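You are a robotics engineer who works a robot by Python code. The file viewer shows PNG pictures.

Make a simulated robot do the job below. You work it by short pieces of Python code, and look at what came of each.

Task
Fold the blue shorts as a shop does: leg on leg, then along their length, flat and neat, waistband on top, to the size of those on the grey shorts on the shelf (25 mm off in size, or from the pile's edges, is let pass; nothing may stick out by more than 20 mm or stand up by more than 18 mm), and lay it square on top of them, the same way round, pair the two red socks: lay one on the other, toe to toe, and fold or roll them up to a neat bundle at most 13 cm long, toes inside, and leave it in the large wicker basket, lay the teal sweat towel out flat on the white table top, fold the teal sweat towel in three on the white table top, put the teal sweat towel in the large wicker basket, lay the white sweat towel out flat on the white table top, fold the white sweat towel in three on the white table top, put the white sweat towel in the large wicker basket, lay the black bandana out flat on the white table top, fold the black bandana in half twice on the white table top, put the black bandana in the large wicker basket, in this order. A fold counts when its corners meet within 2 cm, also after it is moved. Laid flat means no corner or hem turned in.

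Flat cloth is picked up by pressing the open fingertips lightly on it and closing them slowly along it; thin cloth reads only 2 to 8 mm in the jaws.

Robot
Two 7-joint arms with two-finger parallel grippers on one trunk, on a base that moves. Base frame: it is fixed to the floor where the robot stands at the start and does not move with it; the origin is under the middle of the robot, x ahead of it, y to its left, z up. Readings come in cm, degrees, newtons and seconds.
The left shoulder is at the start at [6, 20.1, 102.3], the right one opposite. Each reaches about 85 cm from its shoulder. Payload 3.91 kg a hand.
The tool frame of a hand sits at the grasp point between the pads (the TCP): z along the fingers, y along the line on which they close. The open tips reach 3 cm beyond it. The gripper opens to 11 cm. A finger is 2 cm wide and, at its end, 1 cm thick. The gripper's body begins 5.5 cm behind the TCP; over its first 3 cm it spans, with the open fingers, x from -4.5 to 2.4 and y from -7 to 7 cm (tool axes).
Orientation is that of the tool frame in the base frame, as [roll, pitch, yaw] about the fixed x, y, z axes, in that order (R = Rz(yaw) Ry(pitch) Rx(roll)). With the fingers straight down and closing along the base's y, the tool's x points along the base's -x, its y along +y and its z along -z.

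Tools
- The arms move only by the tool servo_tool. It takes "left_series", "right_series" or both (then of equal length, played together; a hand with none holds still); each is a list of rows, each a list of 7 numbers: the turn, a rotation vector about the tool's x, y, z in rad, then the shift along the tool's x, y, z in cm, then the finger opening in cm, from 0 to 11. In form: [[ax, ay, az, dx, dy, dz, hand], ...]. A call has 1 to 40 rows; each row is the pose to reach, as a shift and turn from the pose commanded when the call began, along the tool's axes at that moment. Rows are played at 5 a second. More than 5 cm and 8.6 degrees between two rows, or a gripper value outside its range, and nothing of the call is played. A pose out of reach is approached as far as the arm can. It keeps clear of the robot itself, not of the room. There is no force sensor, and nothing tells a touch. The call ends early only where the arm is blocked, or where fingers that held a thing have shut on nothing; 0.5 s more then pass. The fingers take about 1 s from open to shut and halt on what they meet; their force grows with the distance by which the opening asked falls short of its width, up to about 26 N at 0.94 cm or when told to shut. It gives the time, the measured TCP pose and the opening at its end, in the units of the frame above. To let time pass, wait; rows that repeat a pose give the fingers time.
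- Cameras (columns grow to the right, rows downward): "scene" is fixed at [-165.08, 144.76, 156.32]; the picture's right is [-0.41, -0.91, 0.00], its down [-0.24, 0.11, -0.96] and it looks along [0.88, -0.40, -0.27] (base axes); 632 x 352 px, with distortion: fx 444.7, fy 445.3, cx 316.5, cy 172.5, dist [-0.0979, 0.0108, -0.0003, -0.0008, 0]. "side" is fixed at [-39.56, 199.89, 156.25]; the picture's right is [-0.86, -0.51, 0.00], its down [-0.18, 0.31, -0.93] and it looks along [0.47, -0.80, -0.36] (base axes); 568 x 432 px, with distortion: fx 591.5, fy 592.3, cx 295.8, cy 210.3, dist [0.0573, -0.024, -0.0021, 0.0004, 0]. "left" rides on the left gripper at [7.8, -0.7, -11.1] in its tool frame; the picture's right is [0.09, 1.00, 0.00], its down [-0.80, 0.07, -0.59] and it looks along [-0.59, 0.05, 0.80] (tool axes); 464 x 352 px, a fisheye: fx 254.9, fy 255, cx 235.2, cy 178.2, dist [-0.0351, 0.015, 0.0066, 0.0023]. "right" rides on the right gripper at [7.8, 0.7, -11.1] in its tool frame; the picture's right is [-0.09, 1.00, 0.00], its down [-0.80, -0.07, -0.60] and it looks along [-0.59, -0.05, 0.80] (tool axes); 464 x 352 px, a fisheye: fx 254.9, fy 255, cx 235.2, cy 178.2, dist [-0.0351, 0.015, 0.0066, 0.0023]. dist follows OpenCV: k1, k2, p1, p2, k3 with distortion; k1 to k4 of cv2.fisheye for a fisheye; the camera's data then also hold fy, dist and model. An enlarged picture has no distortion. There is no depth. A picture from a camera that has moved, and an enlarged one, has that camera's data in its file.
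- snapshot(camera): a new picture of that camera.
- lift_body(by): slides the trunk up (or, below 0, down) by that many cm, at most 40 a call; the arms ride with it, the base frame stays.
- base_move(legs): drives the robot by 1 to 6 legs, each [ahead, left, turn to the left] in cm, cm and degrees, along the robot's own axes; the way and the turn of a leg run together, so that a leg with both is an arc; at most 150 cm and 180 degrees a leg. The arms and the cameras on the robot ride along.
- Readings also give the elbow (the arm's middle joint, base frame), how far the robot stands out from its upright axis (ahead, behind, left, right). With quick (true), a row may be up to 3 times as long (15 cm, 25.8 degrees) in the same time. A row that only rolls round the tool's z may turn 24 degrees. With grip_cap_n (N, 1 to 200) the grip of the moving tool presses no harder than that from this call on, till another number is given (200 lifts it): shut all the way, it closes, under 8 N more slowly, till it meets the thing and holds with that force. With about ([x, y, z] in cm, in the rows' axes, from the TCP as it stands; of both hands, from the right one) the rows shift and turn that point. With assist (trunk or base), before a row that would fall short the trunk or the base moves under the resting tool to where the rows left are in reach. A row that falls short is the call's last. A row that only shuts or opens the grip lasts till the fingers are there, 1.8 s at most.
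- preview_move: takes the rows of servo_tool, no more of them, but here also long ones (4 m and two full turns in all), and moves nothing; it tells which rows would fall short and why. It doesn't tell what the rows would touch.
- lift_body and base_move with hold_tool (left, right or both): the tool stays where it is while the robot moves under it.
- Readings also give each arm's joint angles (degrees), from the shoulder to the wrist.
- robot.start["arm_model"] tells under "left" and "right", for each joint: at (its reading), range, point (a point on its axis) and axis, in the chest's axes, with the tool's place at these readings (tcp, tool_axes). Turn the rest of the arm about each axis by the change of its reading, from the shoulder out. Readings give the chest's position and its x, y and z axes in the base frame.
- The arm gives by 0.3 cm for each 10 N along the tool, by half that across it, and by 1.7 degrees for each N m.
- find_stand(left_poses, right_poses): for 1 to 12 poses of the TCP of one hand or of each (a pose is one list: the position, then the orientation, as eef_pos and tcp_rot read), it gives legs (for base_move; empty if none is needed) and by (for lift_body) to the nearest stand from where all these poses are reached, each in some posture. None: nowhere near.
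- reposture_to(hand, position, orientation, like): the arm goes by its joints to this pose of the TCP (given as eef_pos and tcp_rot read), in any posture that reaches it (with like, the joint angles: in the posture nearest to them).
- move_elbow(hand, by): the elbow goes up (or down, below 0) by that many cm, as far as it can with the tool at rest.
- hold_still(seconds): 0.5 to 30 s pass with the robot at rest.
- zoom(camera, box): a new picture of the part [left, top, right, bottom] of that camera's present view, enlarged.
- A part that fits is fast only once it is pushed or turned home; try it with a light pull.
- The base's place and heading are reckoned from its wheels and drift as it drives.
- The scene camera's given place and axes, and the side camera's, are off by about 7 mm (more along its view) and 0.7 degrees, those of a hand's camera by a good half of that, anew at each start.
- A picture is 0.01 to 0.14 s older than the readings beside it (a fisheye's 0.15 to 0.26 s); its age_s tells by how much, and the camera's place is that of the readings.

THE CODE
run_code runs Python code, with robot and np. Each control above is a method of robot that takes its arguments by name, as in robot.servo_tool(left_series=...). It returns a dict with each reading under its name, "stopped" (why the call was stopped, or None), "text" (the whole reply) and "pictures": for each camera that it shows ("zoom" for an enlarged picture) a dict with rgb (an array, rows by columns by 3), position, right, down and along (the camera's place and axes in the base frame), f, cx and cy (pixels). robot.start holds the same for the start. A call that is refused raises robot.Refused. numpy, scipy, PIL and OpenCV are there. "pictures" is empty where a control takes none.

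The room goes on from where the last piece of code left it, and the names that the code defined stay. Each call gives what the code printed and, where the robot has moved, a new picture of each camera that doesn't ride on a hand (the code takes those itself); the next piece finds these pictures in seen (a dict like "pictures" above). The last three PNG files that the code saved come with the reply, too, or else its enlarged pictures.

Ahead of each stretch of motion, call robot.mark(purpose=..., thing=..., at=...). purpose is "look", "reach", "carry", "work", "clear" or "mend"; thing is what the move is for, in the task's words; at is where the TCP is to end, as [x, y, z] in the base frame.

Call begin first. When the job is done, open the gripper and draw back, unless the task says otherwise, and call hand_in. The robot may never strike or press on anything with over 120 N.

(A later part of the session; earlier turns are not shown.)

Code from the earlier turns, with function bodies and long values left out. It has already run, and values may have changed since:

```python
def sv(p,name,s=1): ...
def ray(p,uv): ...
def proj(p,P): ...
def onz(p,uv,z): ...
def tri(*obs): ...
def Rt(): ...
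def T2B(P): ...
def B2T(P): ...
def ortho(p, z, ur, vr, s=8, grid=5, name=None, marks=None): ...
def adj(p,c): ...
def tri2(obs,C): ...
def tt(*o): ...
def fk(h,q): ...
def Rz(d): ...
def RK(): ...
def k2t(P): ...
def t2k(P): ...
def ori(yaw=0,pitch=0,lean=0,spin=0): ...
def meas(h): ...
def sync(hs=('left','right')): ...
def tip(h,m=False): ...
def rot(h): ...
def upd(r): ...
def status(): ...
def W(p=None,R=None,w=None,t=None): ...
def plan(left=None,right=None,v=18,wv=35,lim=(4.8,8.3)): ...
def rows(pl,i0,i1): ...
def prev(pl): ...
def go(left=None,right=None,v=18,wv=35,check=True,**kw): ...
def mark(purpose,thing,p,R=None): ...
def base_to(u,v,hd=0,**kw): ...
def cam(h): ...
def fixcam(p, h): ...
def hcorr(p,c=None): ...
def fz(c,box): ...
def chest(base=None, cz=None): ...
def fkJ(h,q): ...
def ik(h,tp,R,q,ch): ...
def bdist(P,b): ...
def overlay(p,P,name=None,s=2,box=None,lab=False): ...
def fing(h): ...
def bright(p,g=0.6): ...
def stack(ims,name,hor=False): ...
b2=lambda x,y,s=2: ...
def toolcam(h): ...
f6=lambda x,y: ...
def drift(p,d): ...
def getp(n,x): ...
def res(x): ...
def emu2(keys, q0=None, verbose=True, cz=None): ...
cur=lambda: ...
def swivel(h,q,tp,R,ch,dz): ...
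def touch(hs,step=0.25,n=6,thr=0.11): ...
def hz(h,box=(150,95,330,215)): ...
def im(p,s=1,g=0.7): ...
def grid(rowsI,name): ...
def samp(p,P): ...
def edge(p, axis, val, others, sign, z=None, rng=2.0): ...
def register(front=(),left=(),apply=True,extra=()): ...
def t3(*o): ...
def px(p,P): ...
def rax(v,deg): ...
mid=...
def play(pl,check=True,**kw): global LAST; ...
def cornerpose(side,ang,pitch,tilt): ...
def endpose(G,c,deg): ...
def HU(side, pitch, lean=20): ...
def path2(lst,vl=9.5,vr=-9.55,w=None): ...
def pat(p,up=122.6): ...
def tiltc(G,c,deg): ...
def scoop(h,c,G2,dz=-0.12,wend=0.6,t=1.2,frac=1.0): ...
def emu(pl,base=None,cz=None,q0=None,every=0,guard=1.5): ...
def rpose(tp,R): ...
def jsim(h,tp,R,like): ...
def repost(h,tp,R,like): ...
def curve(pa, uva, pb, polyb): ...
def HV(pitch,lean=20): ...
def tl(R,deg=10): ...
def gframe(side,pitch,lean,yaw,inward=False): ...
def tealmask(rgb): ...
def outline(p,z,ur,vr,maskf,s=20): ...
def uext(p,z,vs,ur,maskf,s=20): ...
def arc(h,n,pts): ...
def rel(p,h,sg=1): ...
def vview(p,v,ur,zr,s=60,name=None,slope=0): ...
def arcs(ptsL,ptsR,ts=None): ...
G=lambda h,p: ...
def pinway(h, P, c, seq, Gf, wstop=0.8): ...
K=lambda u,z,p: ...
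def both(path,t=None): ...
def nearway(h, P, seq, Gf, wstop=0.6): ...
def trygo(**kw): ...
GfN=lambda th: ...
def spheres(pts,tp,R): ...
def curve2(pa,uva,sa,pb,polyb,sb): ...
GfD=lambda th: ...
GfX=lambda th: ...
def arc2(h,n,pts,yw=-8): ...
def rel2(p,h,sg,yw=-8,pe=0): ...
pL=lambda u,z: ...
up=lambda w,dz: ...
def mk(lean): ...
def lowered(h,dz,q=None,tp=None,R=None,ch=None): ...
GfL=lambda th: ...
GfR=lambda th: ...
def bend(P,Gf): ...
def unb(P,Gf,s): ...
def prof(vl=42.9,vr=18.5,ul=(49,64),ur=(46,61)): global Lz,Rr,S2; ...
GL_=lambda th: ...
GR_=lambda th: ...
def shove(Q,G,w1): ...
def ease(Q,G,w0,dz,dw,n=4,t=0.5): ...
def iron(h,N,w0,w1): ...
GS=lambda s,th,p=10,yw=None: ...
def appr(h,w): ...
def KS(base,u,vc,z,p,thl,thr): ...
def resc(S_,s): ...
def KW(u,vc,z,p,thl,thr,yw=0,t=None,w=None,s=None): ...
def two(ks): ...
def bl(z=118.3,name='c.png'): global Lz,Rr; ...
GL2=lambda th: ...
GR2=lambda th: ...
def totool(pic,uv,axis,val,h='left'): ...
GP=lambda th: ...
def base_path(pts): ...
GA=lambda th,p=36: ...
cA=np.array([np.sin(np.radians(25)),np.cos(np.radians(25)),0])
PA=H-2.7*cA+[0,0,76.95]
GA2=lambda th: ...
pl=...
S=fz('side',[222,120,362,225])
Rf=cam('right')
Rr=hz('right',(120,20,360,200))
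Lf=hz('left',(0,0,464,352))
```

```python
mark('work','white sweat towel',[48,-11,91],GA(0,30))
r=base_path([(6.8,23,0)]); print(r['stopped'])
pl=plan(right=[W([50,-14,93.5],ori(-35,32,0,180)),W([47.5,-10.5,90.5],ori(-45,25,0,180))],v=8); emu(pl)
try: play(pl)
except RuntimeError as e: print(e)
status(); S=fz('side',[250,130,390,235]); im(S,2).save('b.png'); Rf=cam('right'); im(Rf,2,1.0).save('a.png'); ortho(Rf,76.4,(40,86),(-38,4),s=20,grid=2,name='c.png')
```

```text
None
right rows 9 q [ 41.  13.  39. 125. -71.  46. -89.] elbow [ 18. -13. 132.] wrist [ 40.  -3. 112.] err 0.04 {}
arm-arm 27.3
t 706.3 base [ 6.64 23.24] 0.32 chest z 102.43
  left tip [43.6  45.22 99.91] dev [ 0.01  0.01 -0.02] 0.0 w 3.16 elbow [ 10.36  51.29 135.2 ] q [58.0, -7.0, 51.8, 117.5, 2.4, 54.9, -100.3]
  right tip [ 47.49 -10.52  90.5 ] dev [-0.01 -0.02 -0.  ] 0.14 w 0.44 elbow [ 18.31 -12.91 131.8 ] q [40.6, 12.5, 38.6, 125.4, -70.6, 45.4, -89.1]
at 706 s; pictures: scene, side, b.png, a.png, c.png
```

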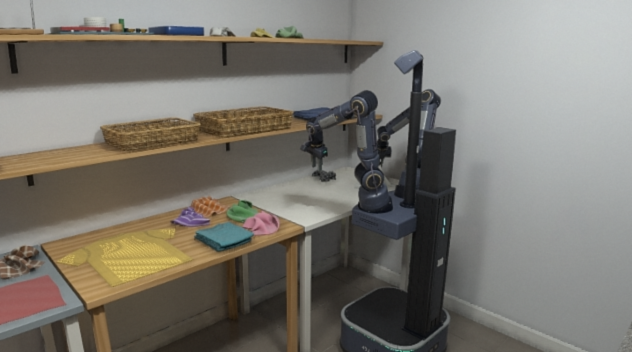

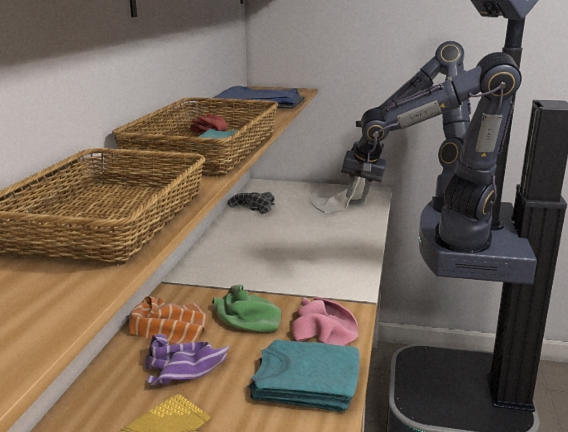

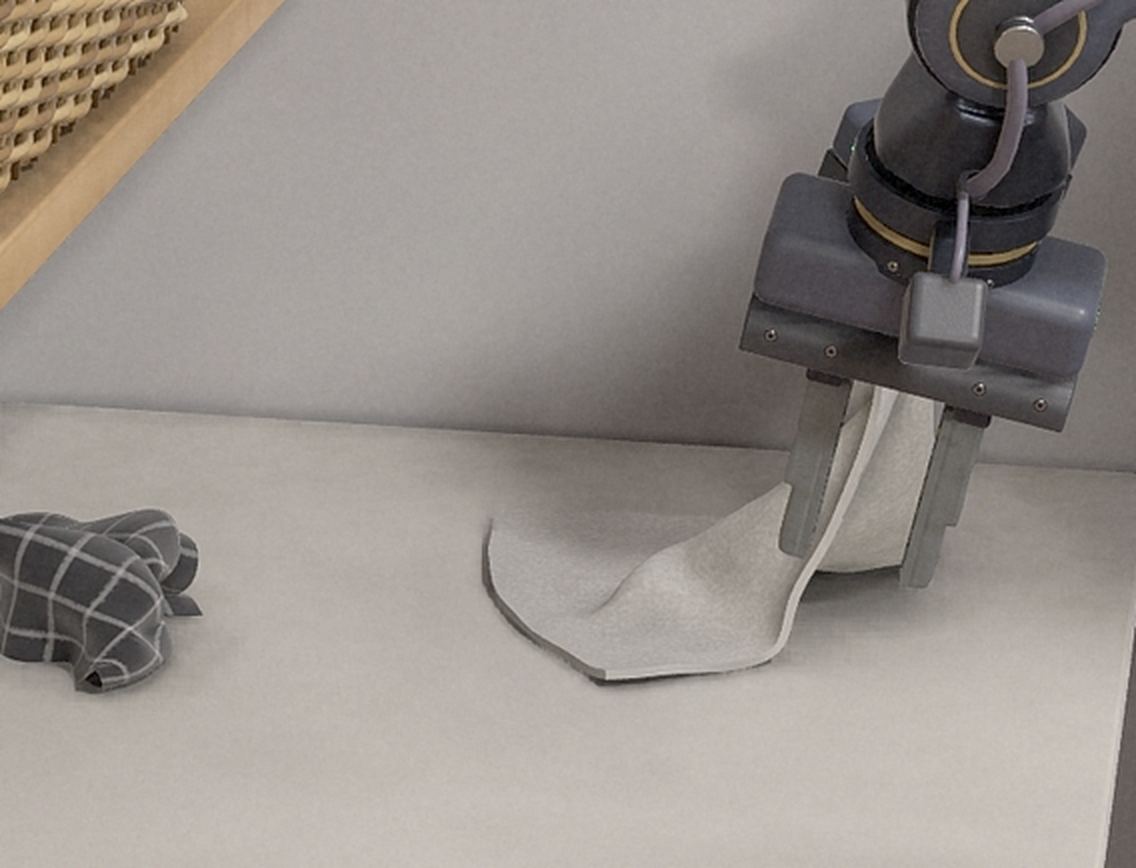

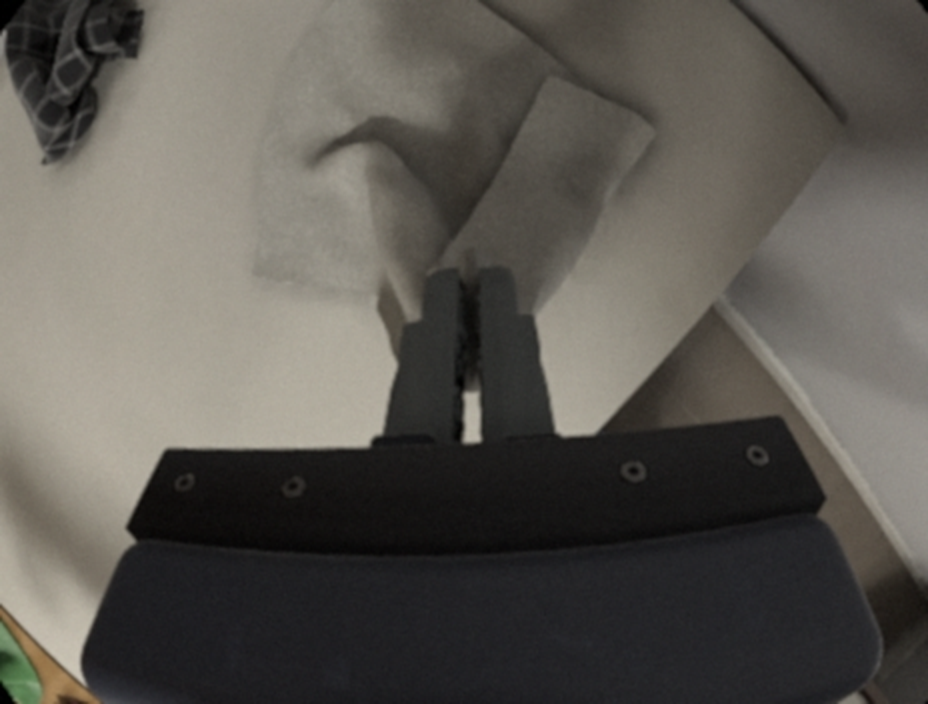

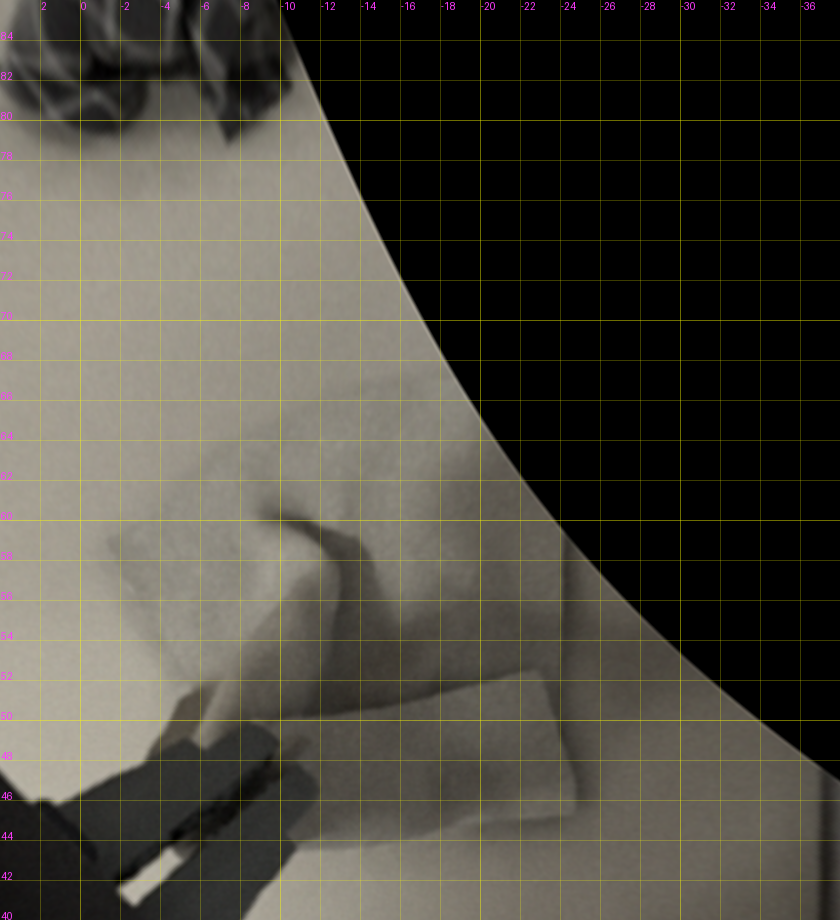

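```python
def XO(xdir,pitch=0,lean=0): # camera side towards xdir; pitch leans the fingers to the camera side, lean to its right
    return ori(xdir,pitch,lean,180)
pl=plan(left=[W([50,28,97],XO(70,-15,5)),W([55.5,12,88],XO(45,-10,15),3.6)],v=16); emu(pl)
mark('reach','white sweat towel',[58,-3,76.4]); play(pl); status()
Lf=cam('left'); im(Lf,2,1.0).save('a.png'); S=fz('side',[290,150,380,218]); im(S,2).save('b.png'); C=fz('scene',[340,140,400,200]); im(C,2).save('c.png')
```

```text
left rows 14 q [ -3.  62.  48.  83. -55.  58. -71.] elbow [ 42.  47. 118.] wrist [ 54.  19. 110.] err 0.02 {'shelf': 7.6}
arm-arm 12.2
t 710.2 base [ 6.64 23.24] 0.32 chest z 102.48
  left tip [55.5  12.06 87.92] dev [ 0.    0.06 -0.08] 0.28 w 3.46 elbow [ 42.02  46.86 118.7 ] q [-4.1, 60.9, 45.7, 83.7, -53.3, 57.2, -71.8]
  right tip [ 47.5  -10.59  90.5 ] dev [-0.   -0.09 -0.  ] 0.14 w 0.44 elbow [ 18.22 -12.87 131.9 ] q [40.7, 12.3, 38.6, 125.6, -70.7, 45.3, -89.0]
at 710 s; pictures: scene, side, a.png, b.png, c.png
```

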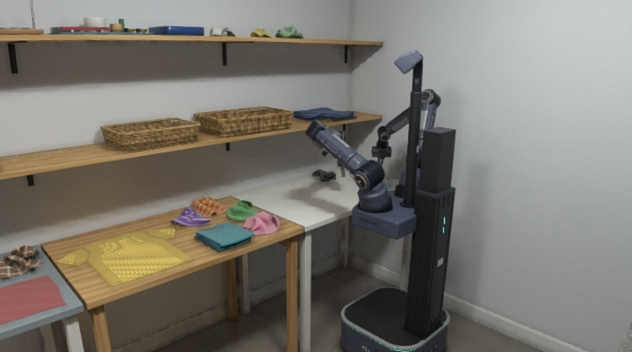

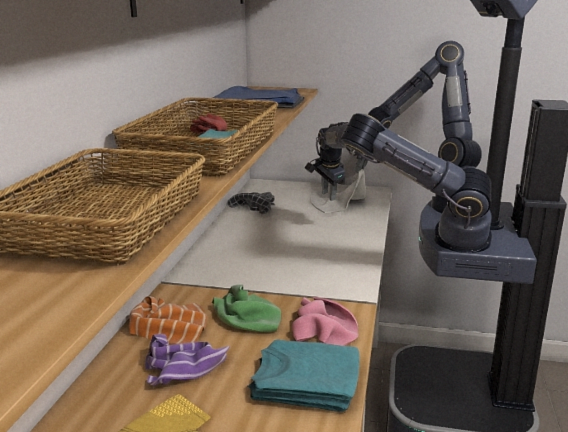

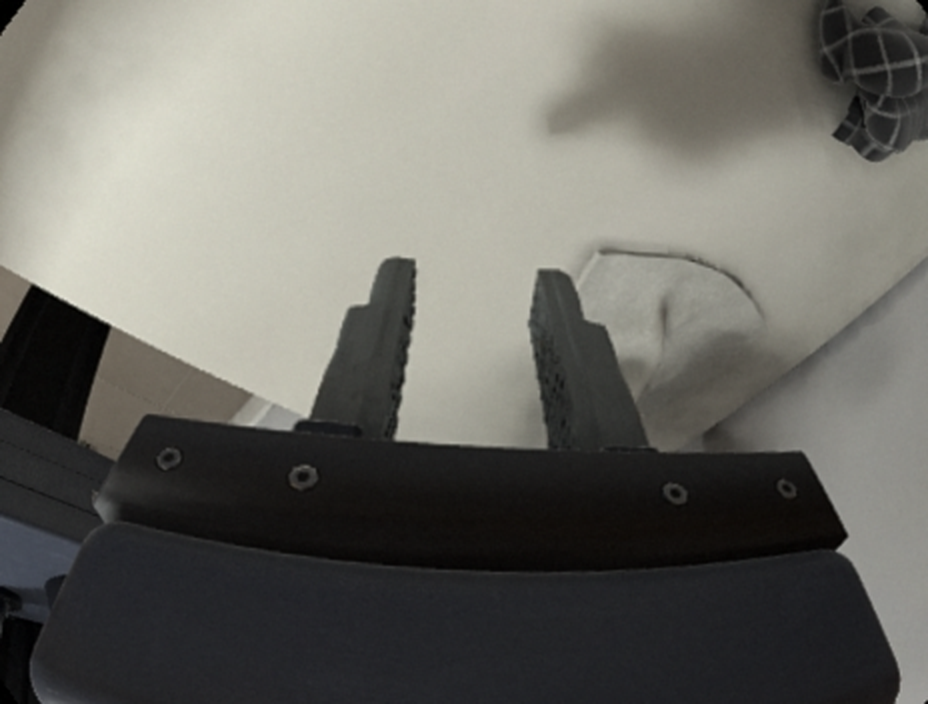

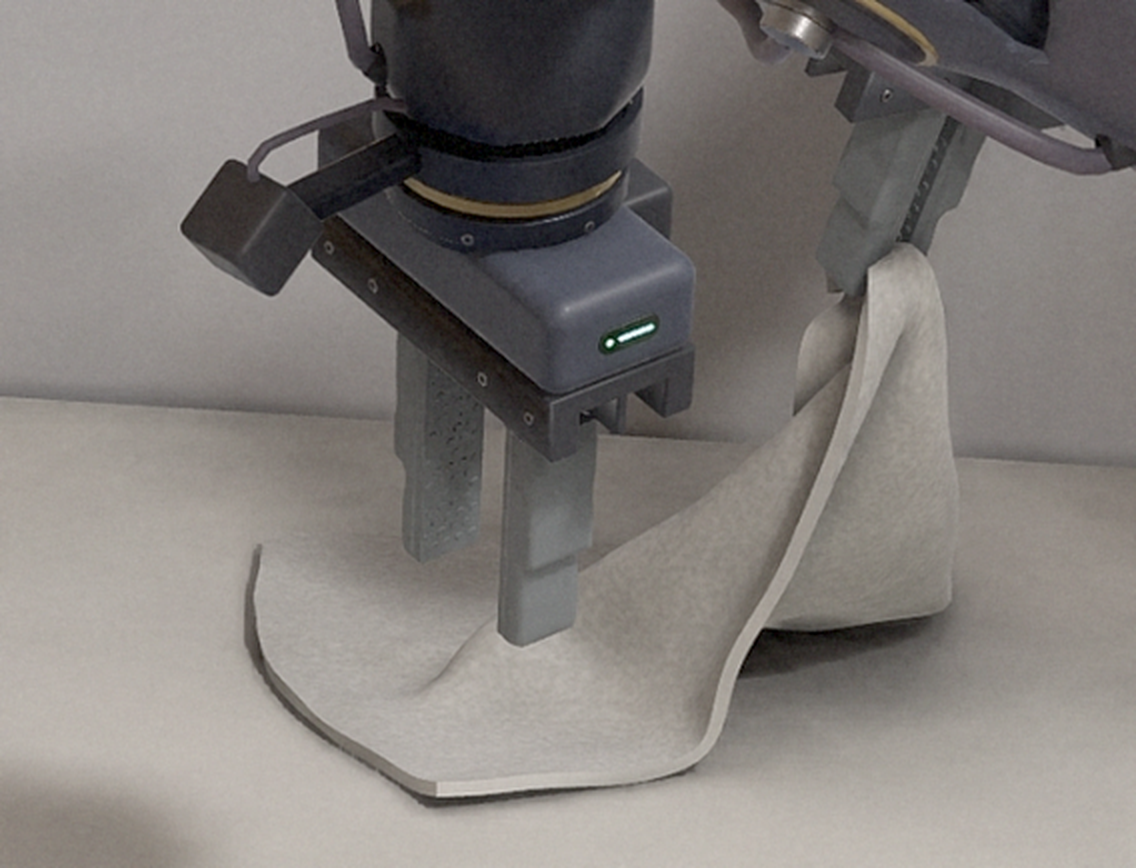

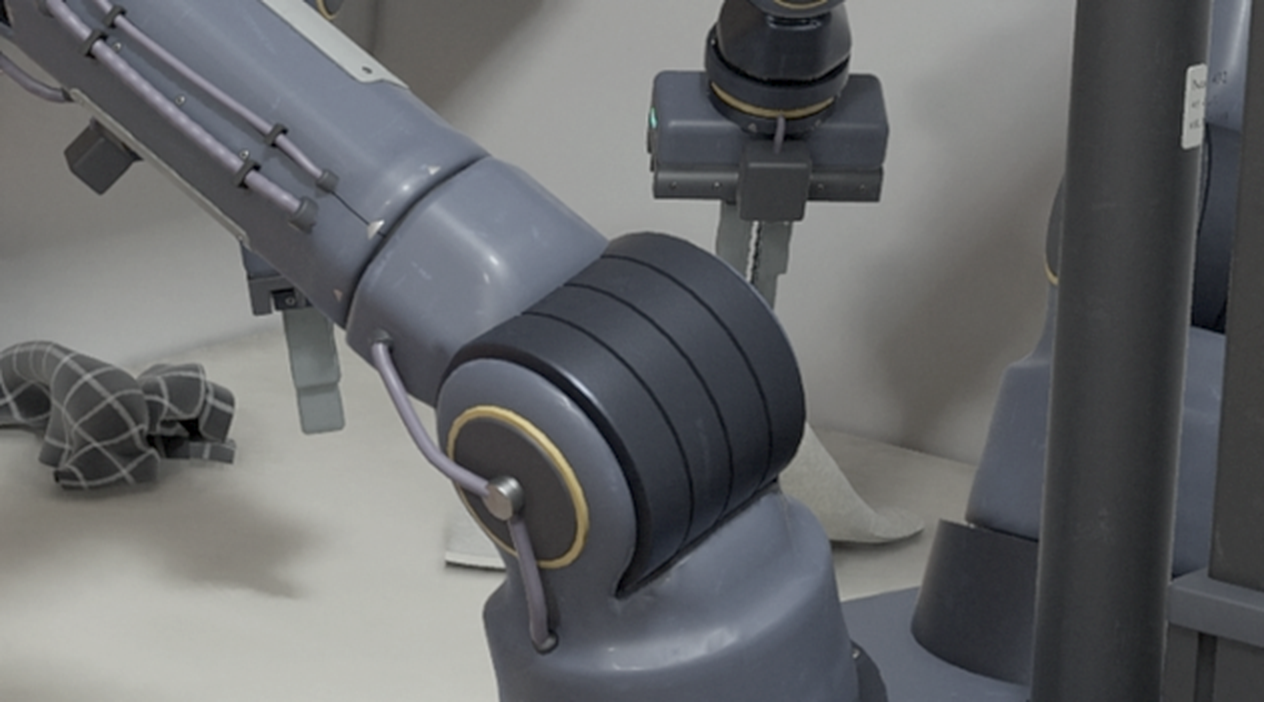

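```python
Lz=hz('left',(270,100,400,200))
print(B2T(onz(S,np.array([b2(437,783),b2(560,775),b2(680,757)]),76.55)), B2T(onz(Lf,np.array([b2(600,252),b2(582,283)]),76.55)))
Bc=B2T(onz(Lf,np.array([b2(600,252)]),76.55))[0]; 
ang=30.; e=np.array([np.cos(np.radians(ang)),np.sin(np.radians(ang)),0]); cB=np.array([-e[1],e[0],0])
GB=lambda th:Rz(ang)@ori(0,0,-th,180)
H=Bc-1.6*e; H[2]=0; PB=H-2.5*cB+[0,0,76.3]
w0=pinway(None,PB,cB,[(-3,3.4,None)],GB)[0]; print(w0['p'])
pl=plan(left=[W(w0['p']+[-0.5,2.5,6],mid(rot('left'),w0['R'],.7),3.4),W(w0['p']+[0,0,2.2],w0['R'],3.4)],v=12); emu(pl); play(pl); status()
Lz=hz('left',(140,70,340,220)); im(Lz,2,1.0).save('a.png'); ortho(Lz,76.5,(50,66),(-10,4),s=45,grid=1,name='b.png',marks=[H])
```

```text
[[59.37 -1.69 76.55]
 [55.9  -3.03 76.55]
 [52.6  -5.18 76.55]] [[58.46 -1.41 76.55]
 [56.22 -2.68 76.55]]
[57.47 -2.91 76.21]
left rows 10 q [-34.  94.  40.  30. -57.  78. -92.] elbow [ 41.  24. 107.] wrist [ 57.  -2. 102.] err 0.05 {'shelf': 6.9}
arm-arm 0.3
Traceback (most recent call last):
  File "code248", line 8, in <module>
    pl=plan(left=[W(w0['p']+[-0.5,2.5,6],mid(rot('left'),w0['R'],.7),3.4),W(w0['p']+[0,0,2.2],w0['R'],3.4)],v=12); emu(pl); play(pl); status()
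                                                                                                                   ~~~^^^^
  File "code66", line 18, in emu
    if guard is not None and worst<guard: raise RuntimeError('clearance %.1f'%worst)
                                          ^^^^^^^^^^^^^^^^^^^^^^^^^^^^^^^^^^^^^^^^^^
RuntimeError: clearance 0.8
at 710 s; pictures: 1059_zoom.png
```

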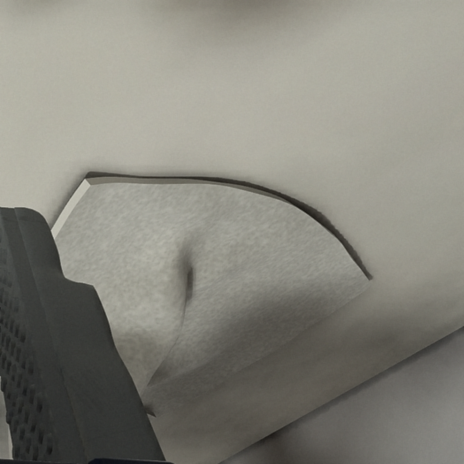

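```python
pr=tip('right')
pl=plan(left=[W([56,8,86],mid(rot('left'),w0['R'],.3),3.4),W(w0['p']+[-0.5,2.5,6],mid(rot('left'),w0['R'],.7),3.4),W(w0['p']+[0,0,2.2],w0['R'],3.4)],
        right=[W(pr+[0,0,-0.2],XO(-75,5,5)),W(pr+[0,0,-0.5],XO(-105,-10,5)),W(pr+[0,0,-0.6],XO(-115,-15,5))],v=12,wv=40); emu(pl); play(pl); status()
Lz=hz('left',(140,70,340,220)); im(Lz,2,1.0).save('a.png'); ortho(Lz,76.5,(50,66),(-10,4),s=45,grid=1,name='b.png',marks=[H]); S=fz('side',[290,150,380,218]); im(S,2).save('c.png')
```

```text
left rows 13 q [-34.  94.  40.  29. -57.  78. -92.] elbow [ 41.  24. 107.] wrist [ 57.  -2. 102.] err 0.05 {'shelf': 7.1}
right rows 13 q [ 53.  21.  37. 103. -19.  58. -73.] elbow [ 20. -17. 129.] wrist [ 47. -17. 113.] err 0.04 {}
arm-arm 4.3
t 714.0 base [ 6.64 23.24] 0.32 chest z 102.37
  left tip [57.51 -2.9  78.38] dev [ 0.04  0.01 -0.03] 0.25 w 3.46 elbow [ 40.5   24.49 106.9 ] q [-34.5, 93.7, 39.4, 29.6, -56.3, 78.0, -91.6]
  right tip [ 47.54 -10.43  89.86] dev [ 0.04  0.07 -0.04] 0.16 w 0.44 elbow [ 19.92 -16.91 128.8 ] q [53.1, 20.6, 36.8, 103.4, -18.9, 58.0, -73.2]
at 714 s; pictures: scene, side, a.png, b.png, c.png
```

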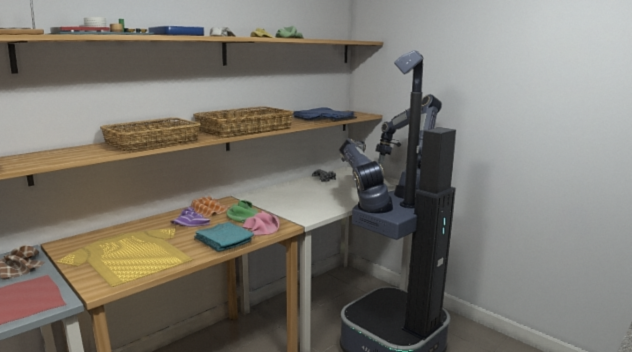

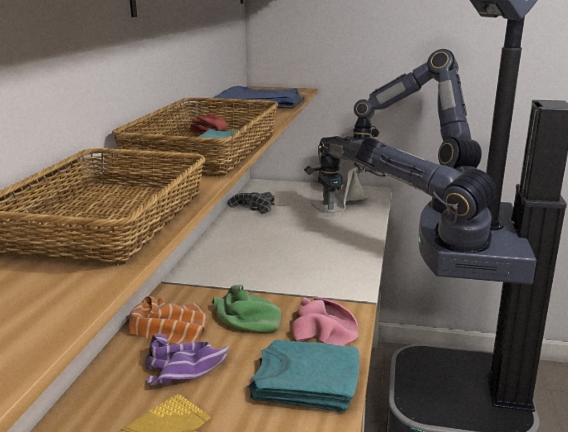

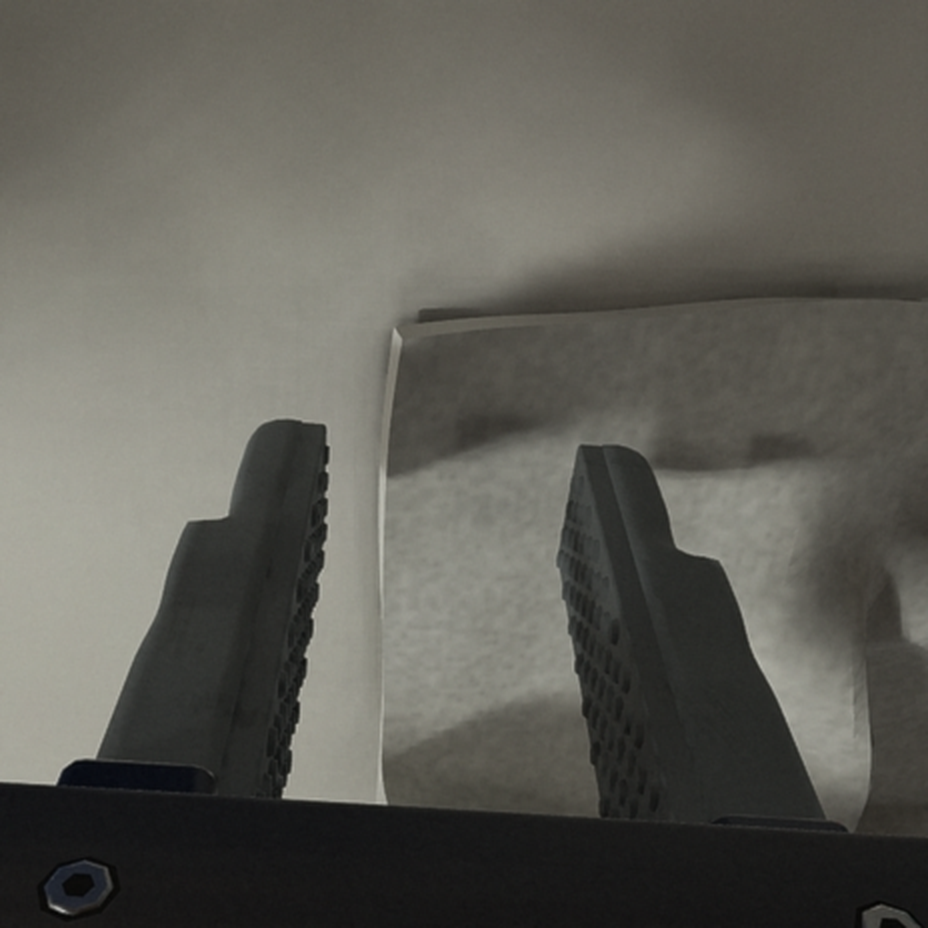

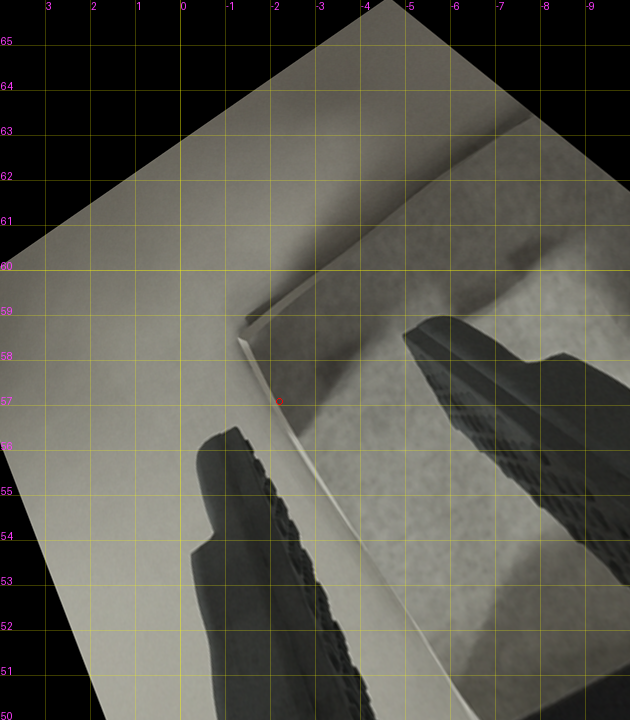

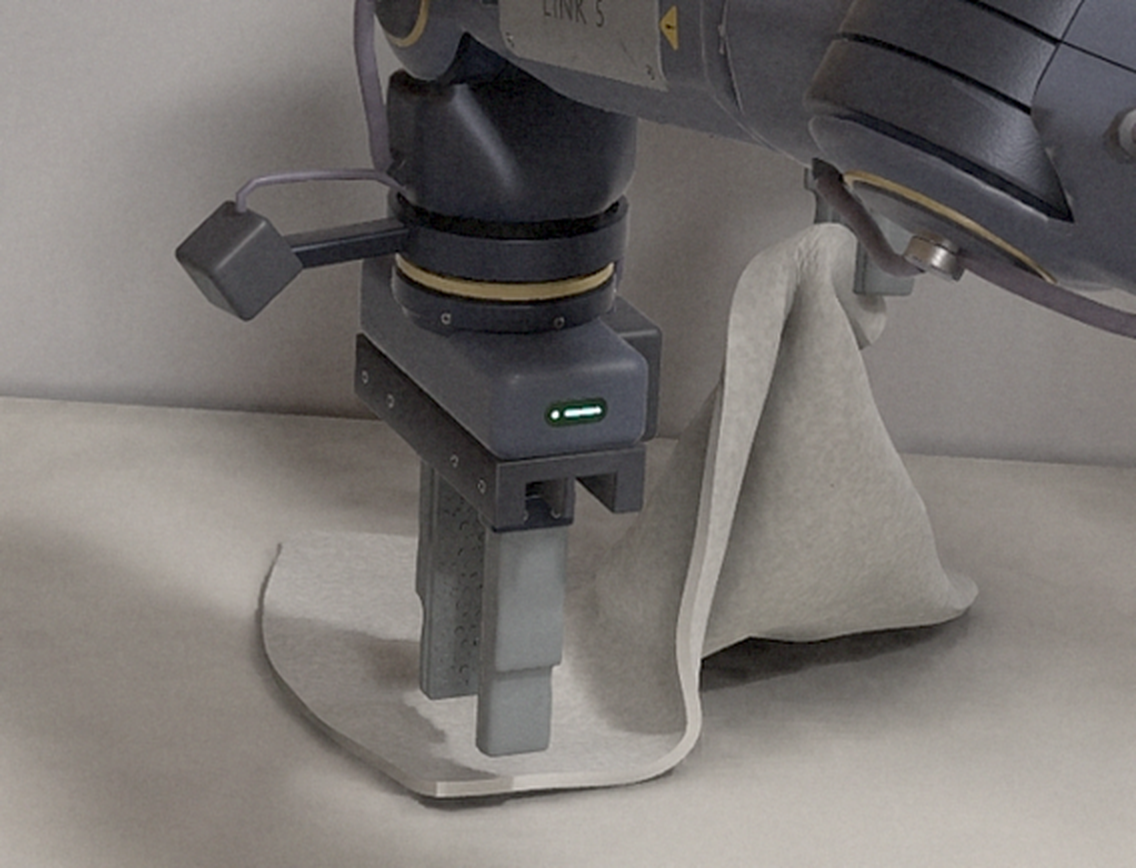

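```python
pl=plan(left=pinway(None,PB,cB,[(-2.5,3.4,0.7),(-3,2.5,0.4),(-3,1.7,0.5),(-3,0.8,0.4),(-3,0,0.5)],GB,wstop=0.6),v=8); play(pl); status()
Lz=hz('left',(140,70,340,220)); im(Lz,2,1.0).save('a.png')
```

```text
t 727.8 base [ 6.64 23.24] 0.32 chest z 102.37
  left tip [58.32 -4.09 76.37] dev [0.15 0.03 0.09] 0.22 w 0.38 elbow [ 38.7   21.66 103.7 ] q [-38.5, 100.4, 39.5, 16.0, -55.4, 80.2, -97.4]
  right tip [ 47.56 -10.46  89.87] dev [ 0.06  0.04 -0.03] 0.16 w 0.44 elbow [ 19.89 -17.   128.8 ] q [53.1, 20.7, 36.8, 103.3, -18.9, 58.0, -73.2]
at 728 s; pictures: scene, side, a.png
```

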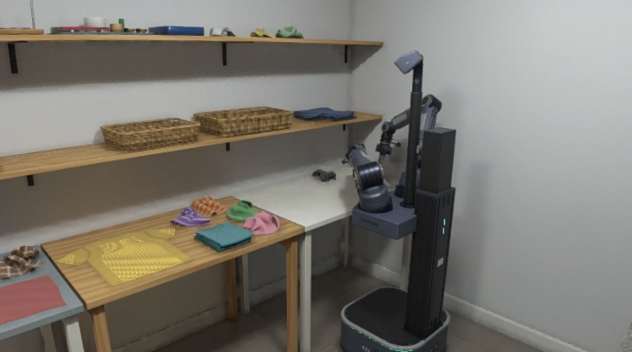

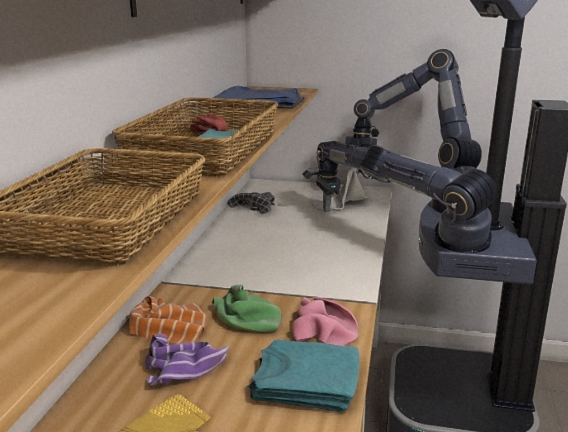

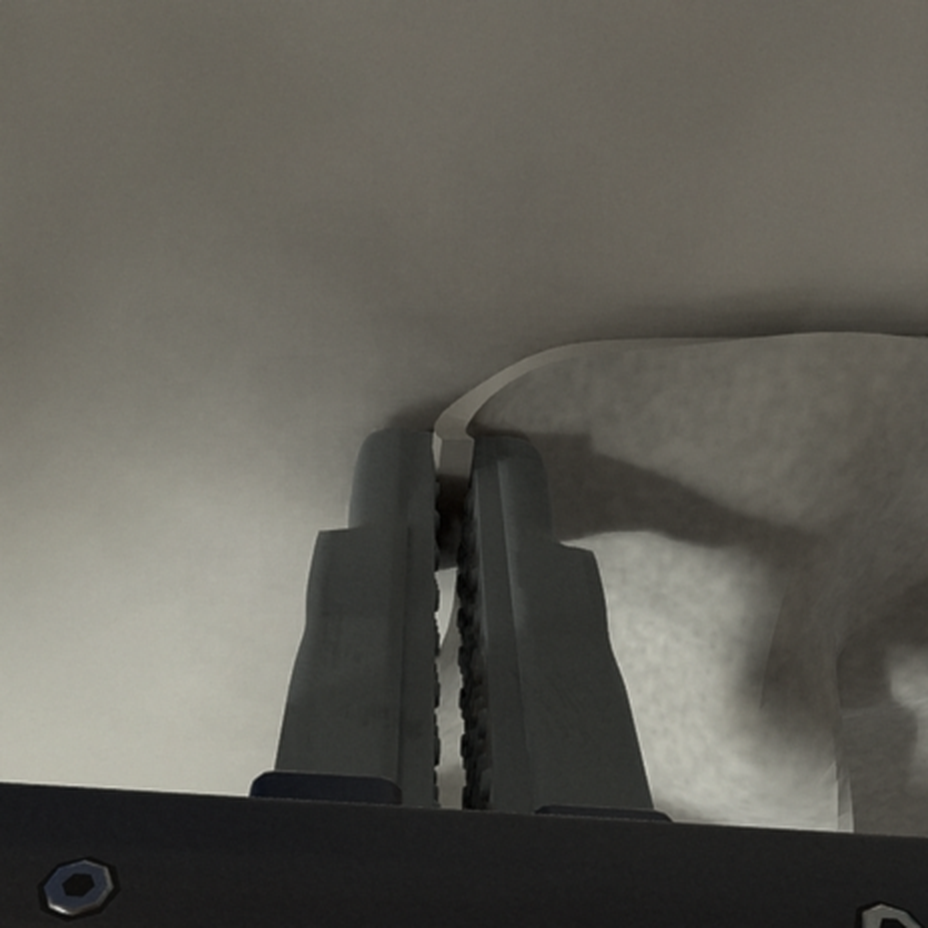

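```python
def EDGE(c,ang,s,z,pl_=0,pr_=0,tl=0,w=None,t=None,zr=None):
    e=np.array([np.cos(np.radians(ang)),np.sin(np.radians(ang)),0]); c=np.array([c[0],c[1],z])
    return W(c+s/2*e,XO(ang,pl_,tl),w,t),W(c-s/2*e+[0,0,0 if zr is None else zr-z],XO(ang-180,pr_,-tl),w,t)
pl=plan(left=[W([57,1,84],XO(35,-3,5)),W([54.5,12,96],XO(50,-5,5)),EDGE((47.5,12),62,24.5,105,-5,8)[0]],right=[W([46,-10,92],XO(-118,-10,3)),W([43,-6,99],XO(-120,0,0)),EDGE((47.5,12),62,24.5,105,-5,8)[1]],v=14); emu(pl)
mark('work','white sweat towel',[53.2,22.8,105])
try: play(pl)
except RuntimeError as e: print(e)
status(); S=fz('side',[280,125,410,240]); im(S,2).save('a.png'); C=fz('scene',[300,120,400,200]); im(C,2).save('b.png'); Lf=cam('left'); Rf=cam('right'); stack([im(Lf,1.5,1),im(Rf,1.5,1)],'c.png',hor=True)
```

```text
left rows 17 q [ -6.  42.  47.  73. -38.  91. -66.] elbow [ 35.  49. 127.] wrist [ 54.  25. 128.] err 0.04 {'shelf': 5.4}
right rows 17 q [ 28.   7.  51. 104. -28.  88. -33.] elbow [ 16. -11. 133.] wrist [ 43.   4. 128.] err 0.05 {}
arm-arm 4.9
t 731.7 base [ 6.64 23.24] 0.32 chest z 102.51
  left tip [ 53.3   22.92 104.98] dev [ 0.05  0.1  -0.02] 0.17 w 0.37 elbow [ 35.35  49.57 126.7 ] q [-5.6, 42.5, 47.7, 73.1, -38.6, 91.3, -64.9]
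  right tip [ 41.84   1.27 104.99] dev [ 0.09  0.08 -0.01] 0.31 w 0.44 elbow [ 16.04 -10.26 133.5 ] q [27.4, 6.3, 49.3, 104.2, -27.9, 87.2, -33.5]
at 733 s; pictures: scene, side, a.png, b.png, c.png
```

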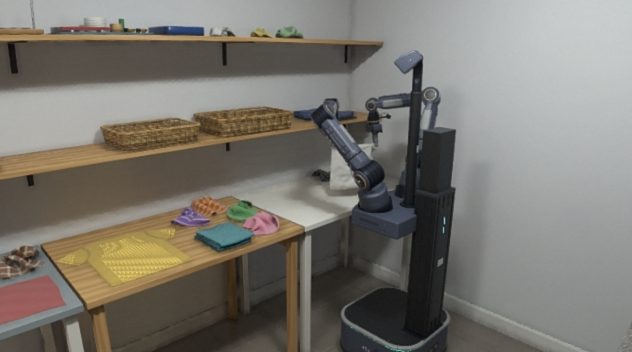

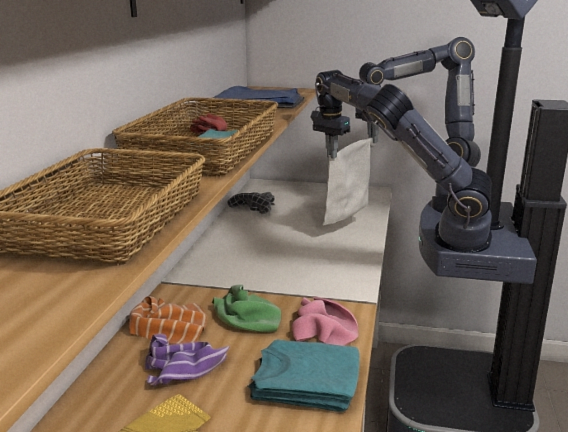

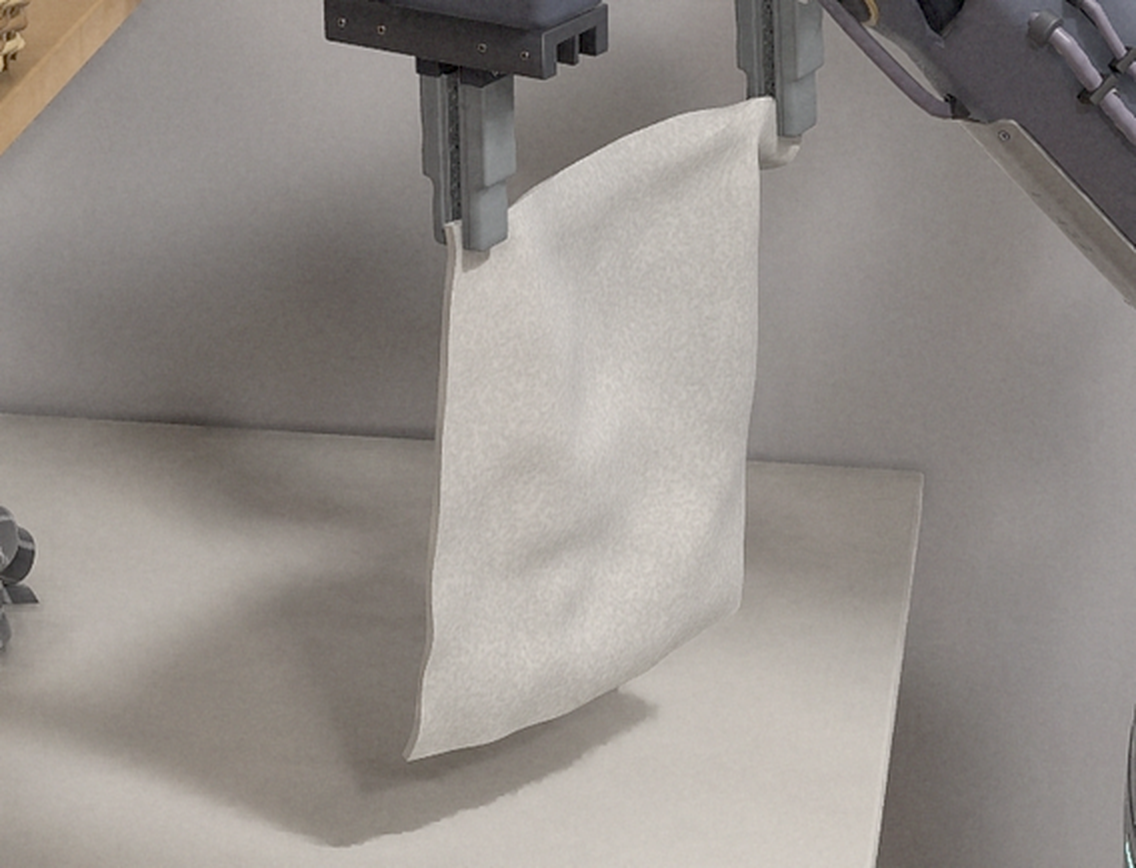

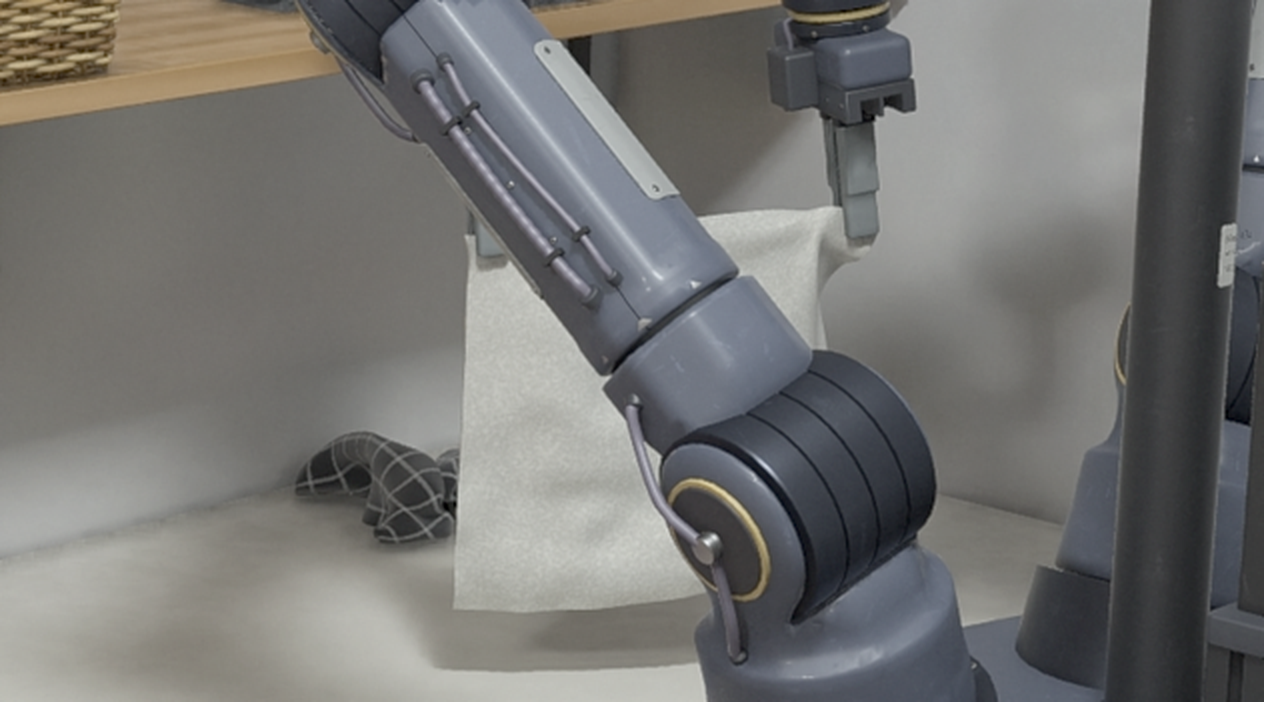

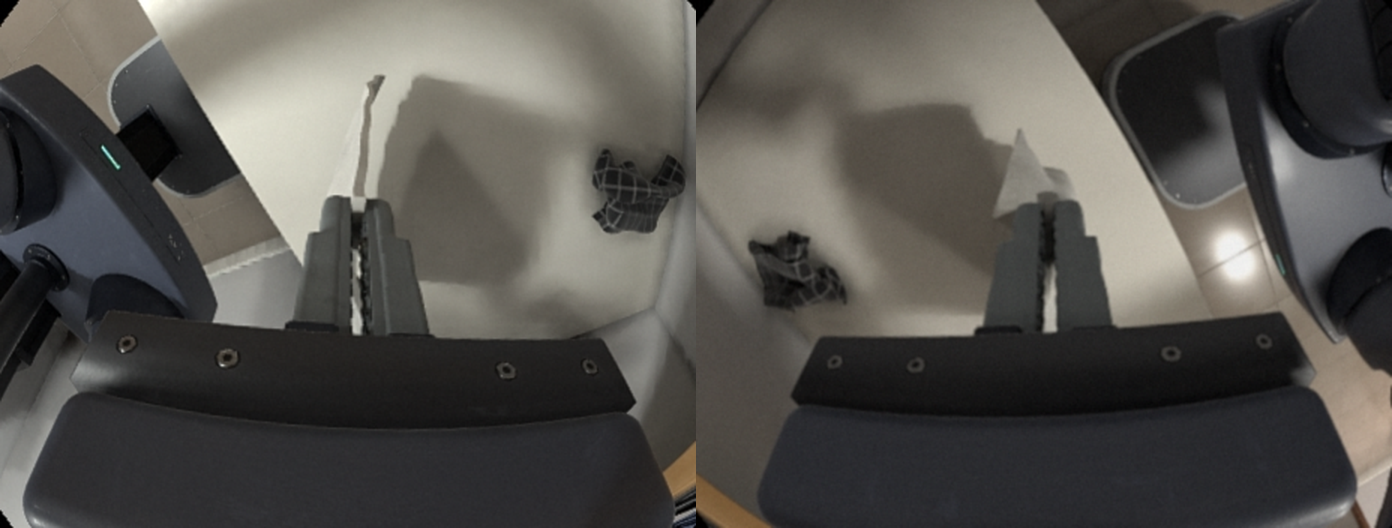

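```python
Bp=t3((S,b2(447,223)),(C,b2(467,236))); Dp=t3((S,b2(408,760)),(C,b2(455,608))); print(Bp,Dp,np.linalg.norm(Bp[0]-Dp[0]))
Rr=hz('right',(170,60,290,170)); im(Rr,2,1.0).save('a.png'); S2=fz('side',[345,130,385,160]); im(S2,2,1.0).save('b.png')
print('C',t3((S,b2(740,610)),(Rf,b2(1020-696,128,1.5))))
print(t3((S,b2(762,100)),(C,b2(835,207))))
```

```text
(array([ 54.85,  23.95, 105.81]), [0.03, 0.03]) (array([56.15, 23.13, 81.4 ]), [0.05, 0.05]) 24.45827058481445
C (array([43.95, -1.29, 80.22]), [0.37, 0.37])
(array([ 43.46,   2.46, 106.29]), [0.04, 0.04])
at 734 s; pictures: a.png, b.png
```

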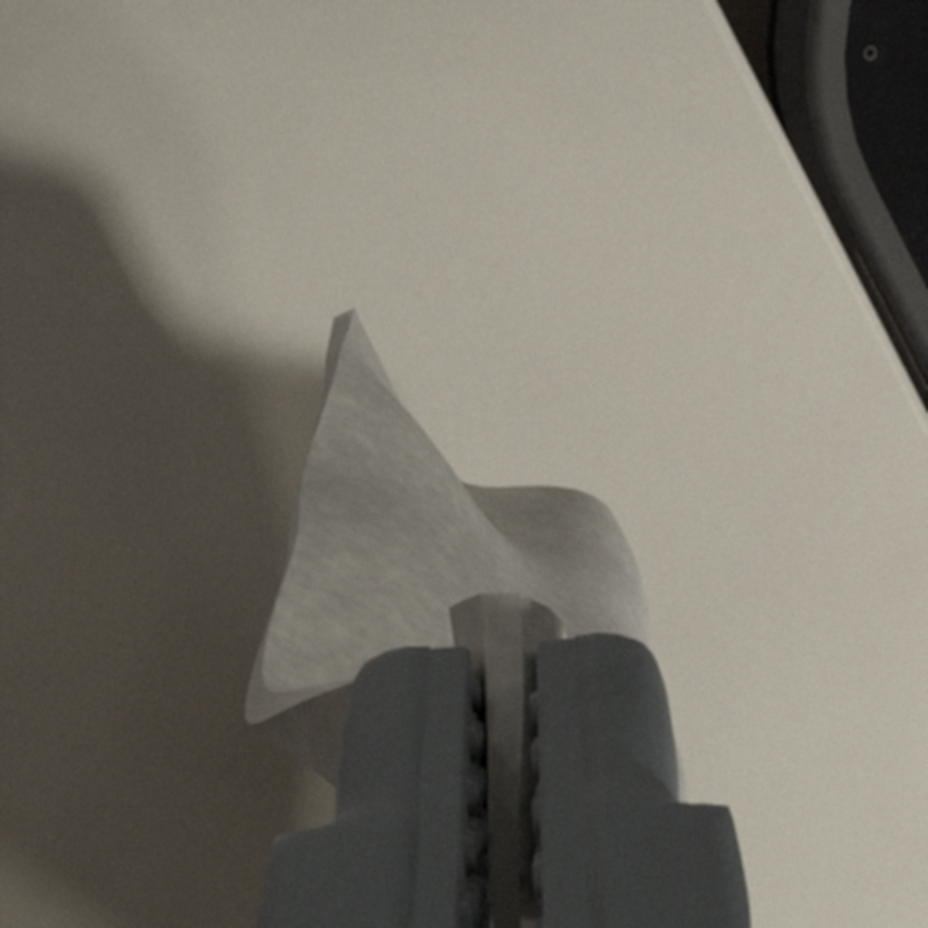

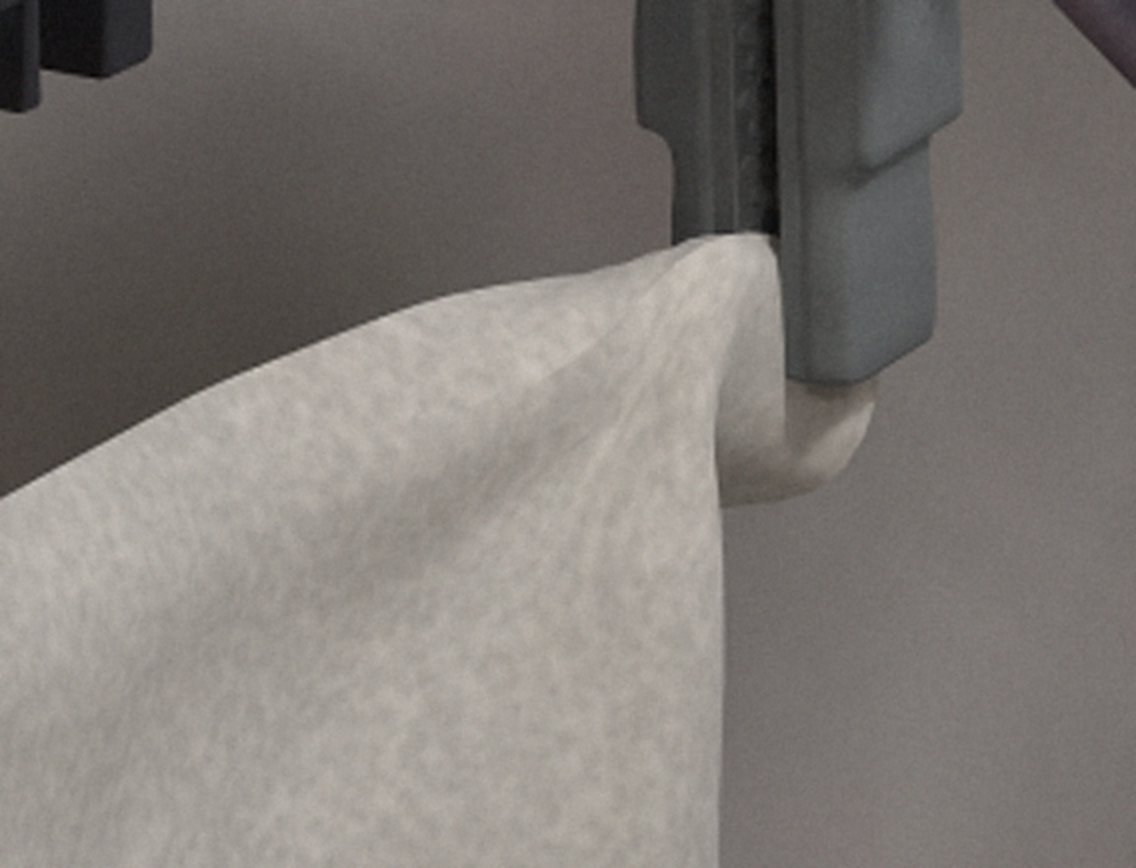

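```python
ks=[EDGE((48.2,4),42,25.3,103,12,14),EDGE((48.6,1.5),35,25.8,100,20,14,3),EDGE((49.2,10.5),28,26,92.5,20,12,8),EDGE((50.8,19.5),18,26,84.8,16,10,14),EDGE((53.3,26.5),8,26,80,10,8,20),EDGE((56,32.5),0,26,78,5,6,22)]
pl=plan(**two(ks),v=11); emu(pl,guard=None,every=5)
print(robot.preview_move(**rows(pl,0,min(40,len(pl['left'][0]))))['text'])
```

```text
0 [ 53.56  22.06 104.99] [ -7.  44.  47.  72. -40.  92. -65.] [ 36.  49. 127.] 0.0
   5 [ 57.35  13.04 103.21] [-26.  59.  41.  54. -56.  97. -78.] [ 39.  37. 123.] 0.0
   10 [59.85 10.84 97.05] [-26.  61.  39.  64. -66.  83. -79.] [ 39.  36. 122.] 0.0
   15 [61.1  18.13 90.86] [-10.  55.  39.  84. -71.  65. -80.] [ 40.  45. 122.] 0.0
   20 [63.14 23.46 84.86] [  4.  57.  40.  91. -74.  50. -91.] [ 41.  51. 119.] 0.0
   25 [66.14 28.26 80.04] [  19.   65.   46.   83.  -66.   48. -123.] [ 42.  57. 113.] 0.0
   30 [69.  32.5 78. ] [  24.   73.   52.   67.  -57.   60. -150.] [ 42.  59. 107.] 0.0
left rows 31 q [  24.   73.   52.   67.  -57.   60. -150.] elbow [ 42.  59. 107.] wrist [ 67.  41. 100.] err 0.05 {'shelf': 3.4, 'table': 7.5}
   0 [ 41.51   0.72 104.99] [ 28.   6.  49. 104. -28.  87. -33.] [ 16. -10. 134.] 0.0
   5 [ 38.94  -4.21 103.21] [ 33.   3.  44. 108. -28.  88. -24.] [ 14. -10. 134.] 0.0
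   10 [37.84 -3.39 97.05] [ 32.   6.  43. 118. -33.  77.  -5.] [ 16. -11. 133.] 0.0
   15 [37.76  6.67 90.86] [ 13.  26.  45. 123. -43.  73.  35.] [ 27. -11. 130.] 0.0
   20 [38.43 15.38 84.86] [ -6.  46.  37. 117. -52.  71.  63.] [ 37.  -3. 126.] 0.0
   25 [40.4  24.59 80.04] [-21.  64.  31.  99. -53.  75.  78.] [ 41.   8. 120.] 0.0
   30 [43.  32.5 78. ] [-29.  76.  29.  78. -50.  81.  81.] [ 41.  15. 116.] 0.0
right rows 31 q [-29.  76.  29.  78. -50.  81.  81.] elbow [ 41.  15. 116.] wrist [ 45.  41. 100.] err 0.05 {'table': 7.5}
arm-arm 1.0
every row is in reach
at 734 s; pictures: scene, side
```

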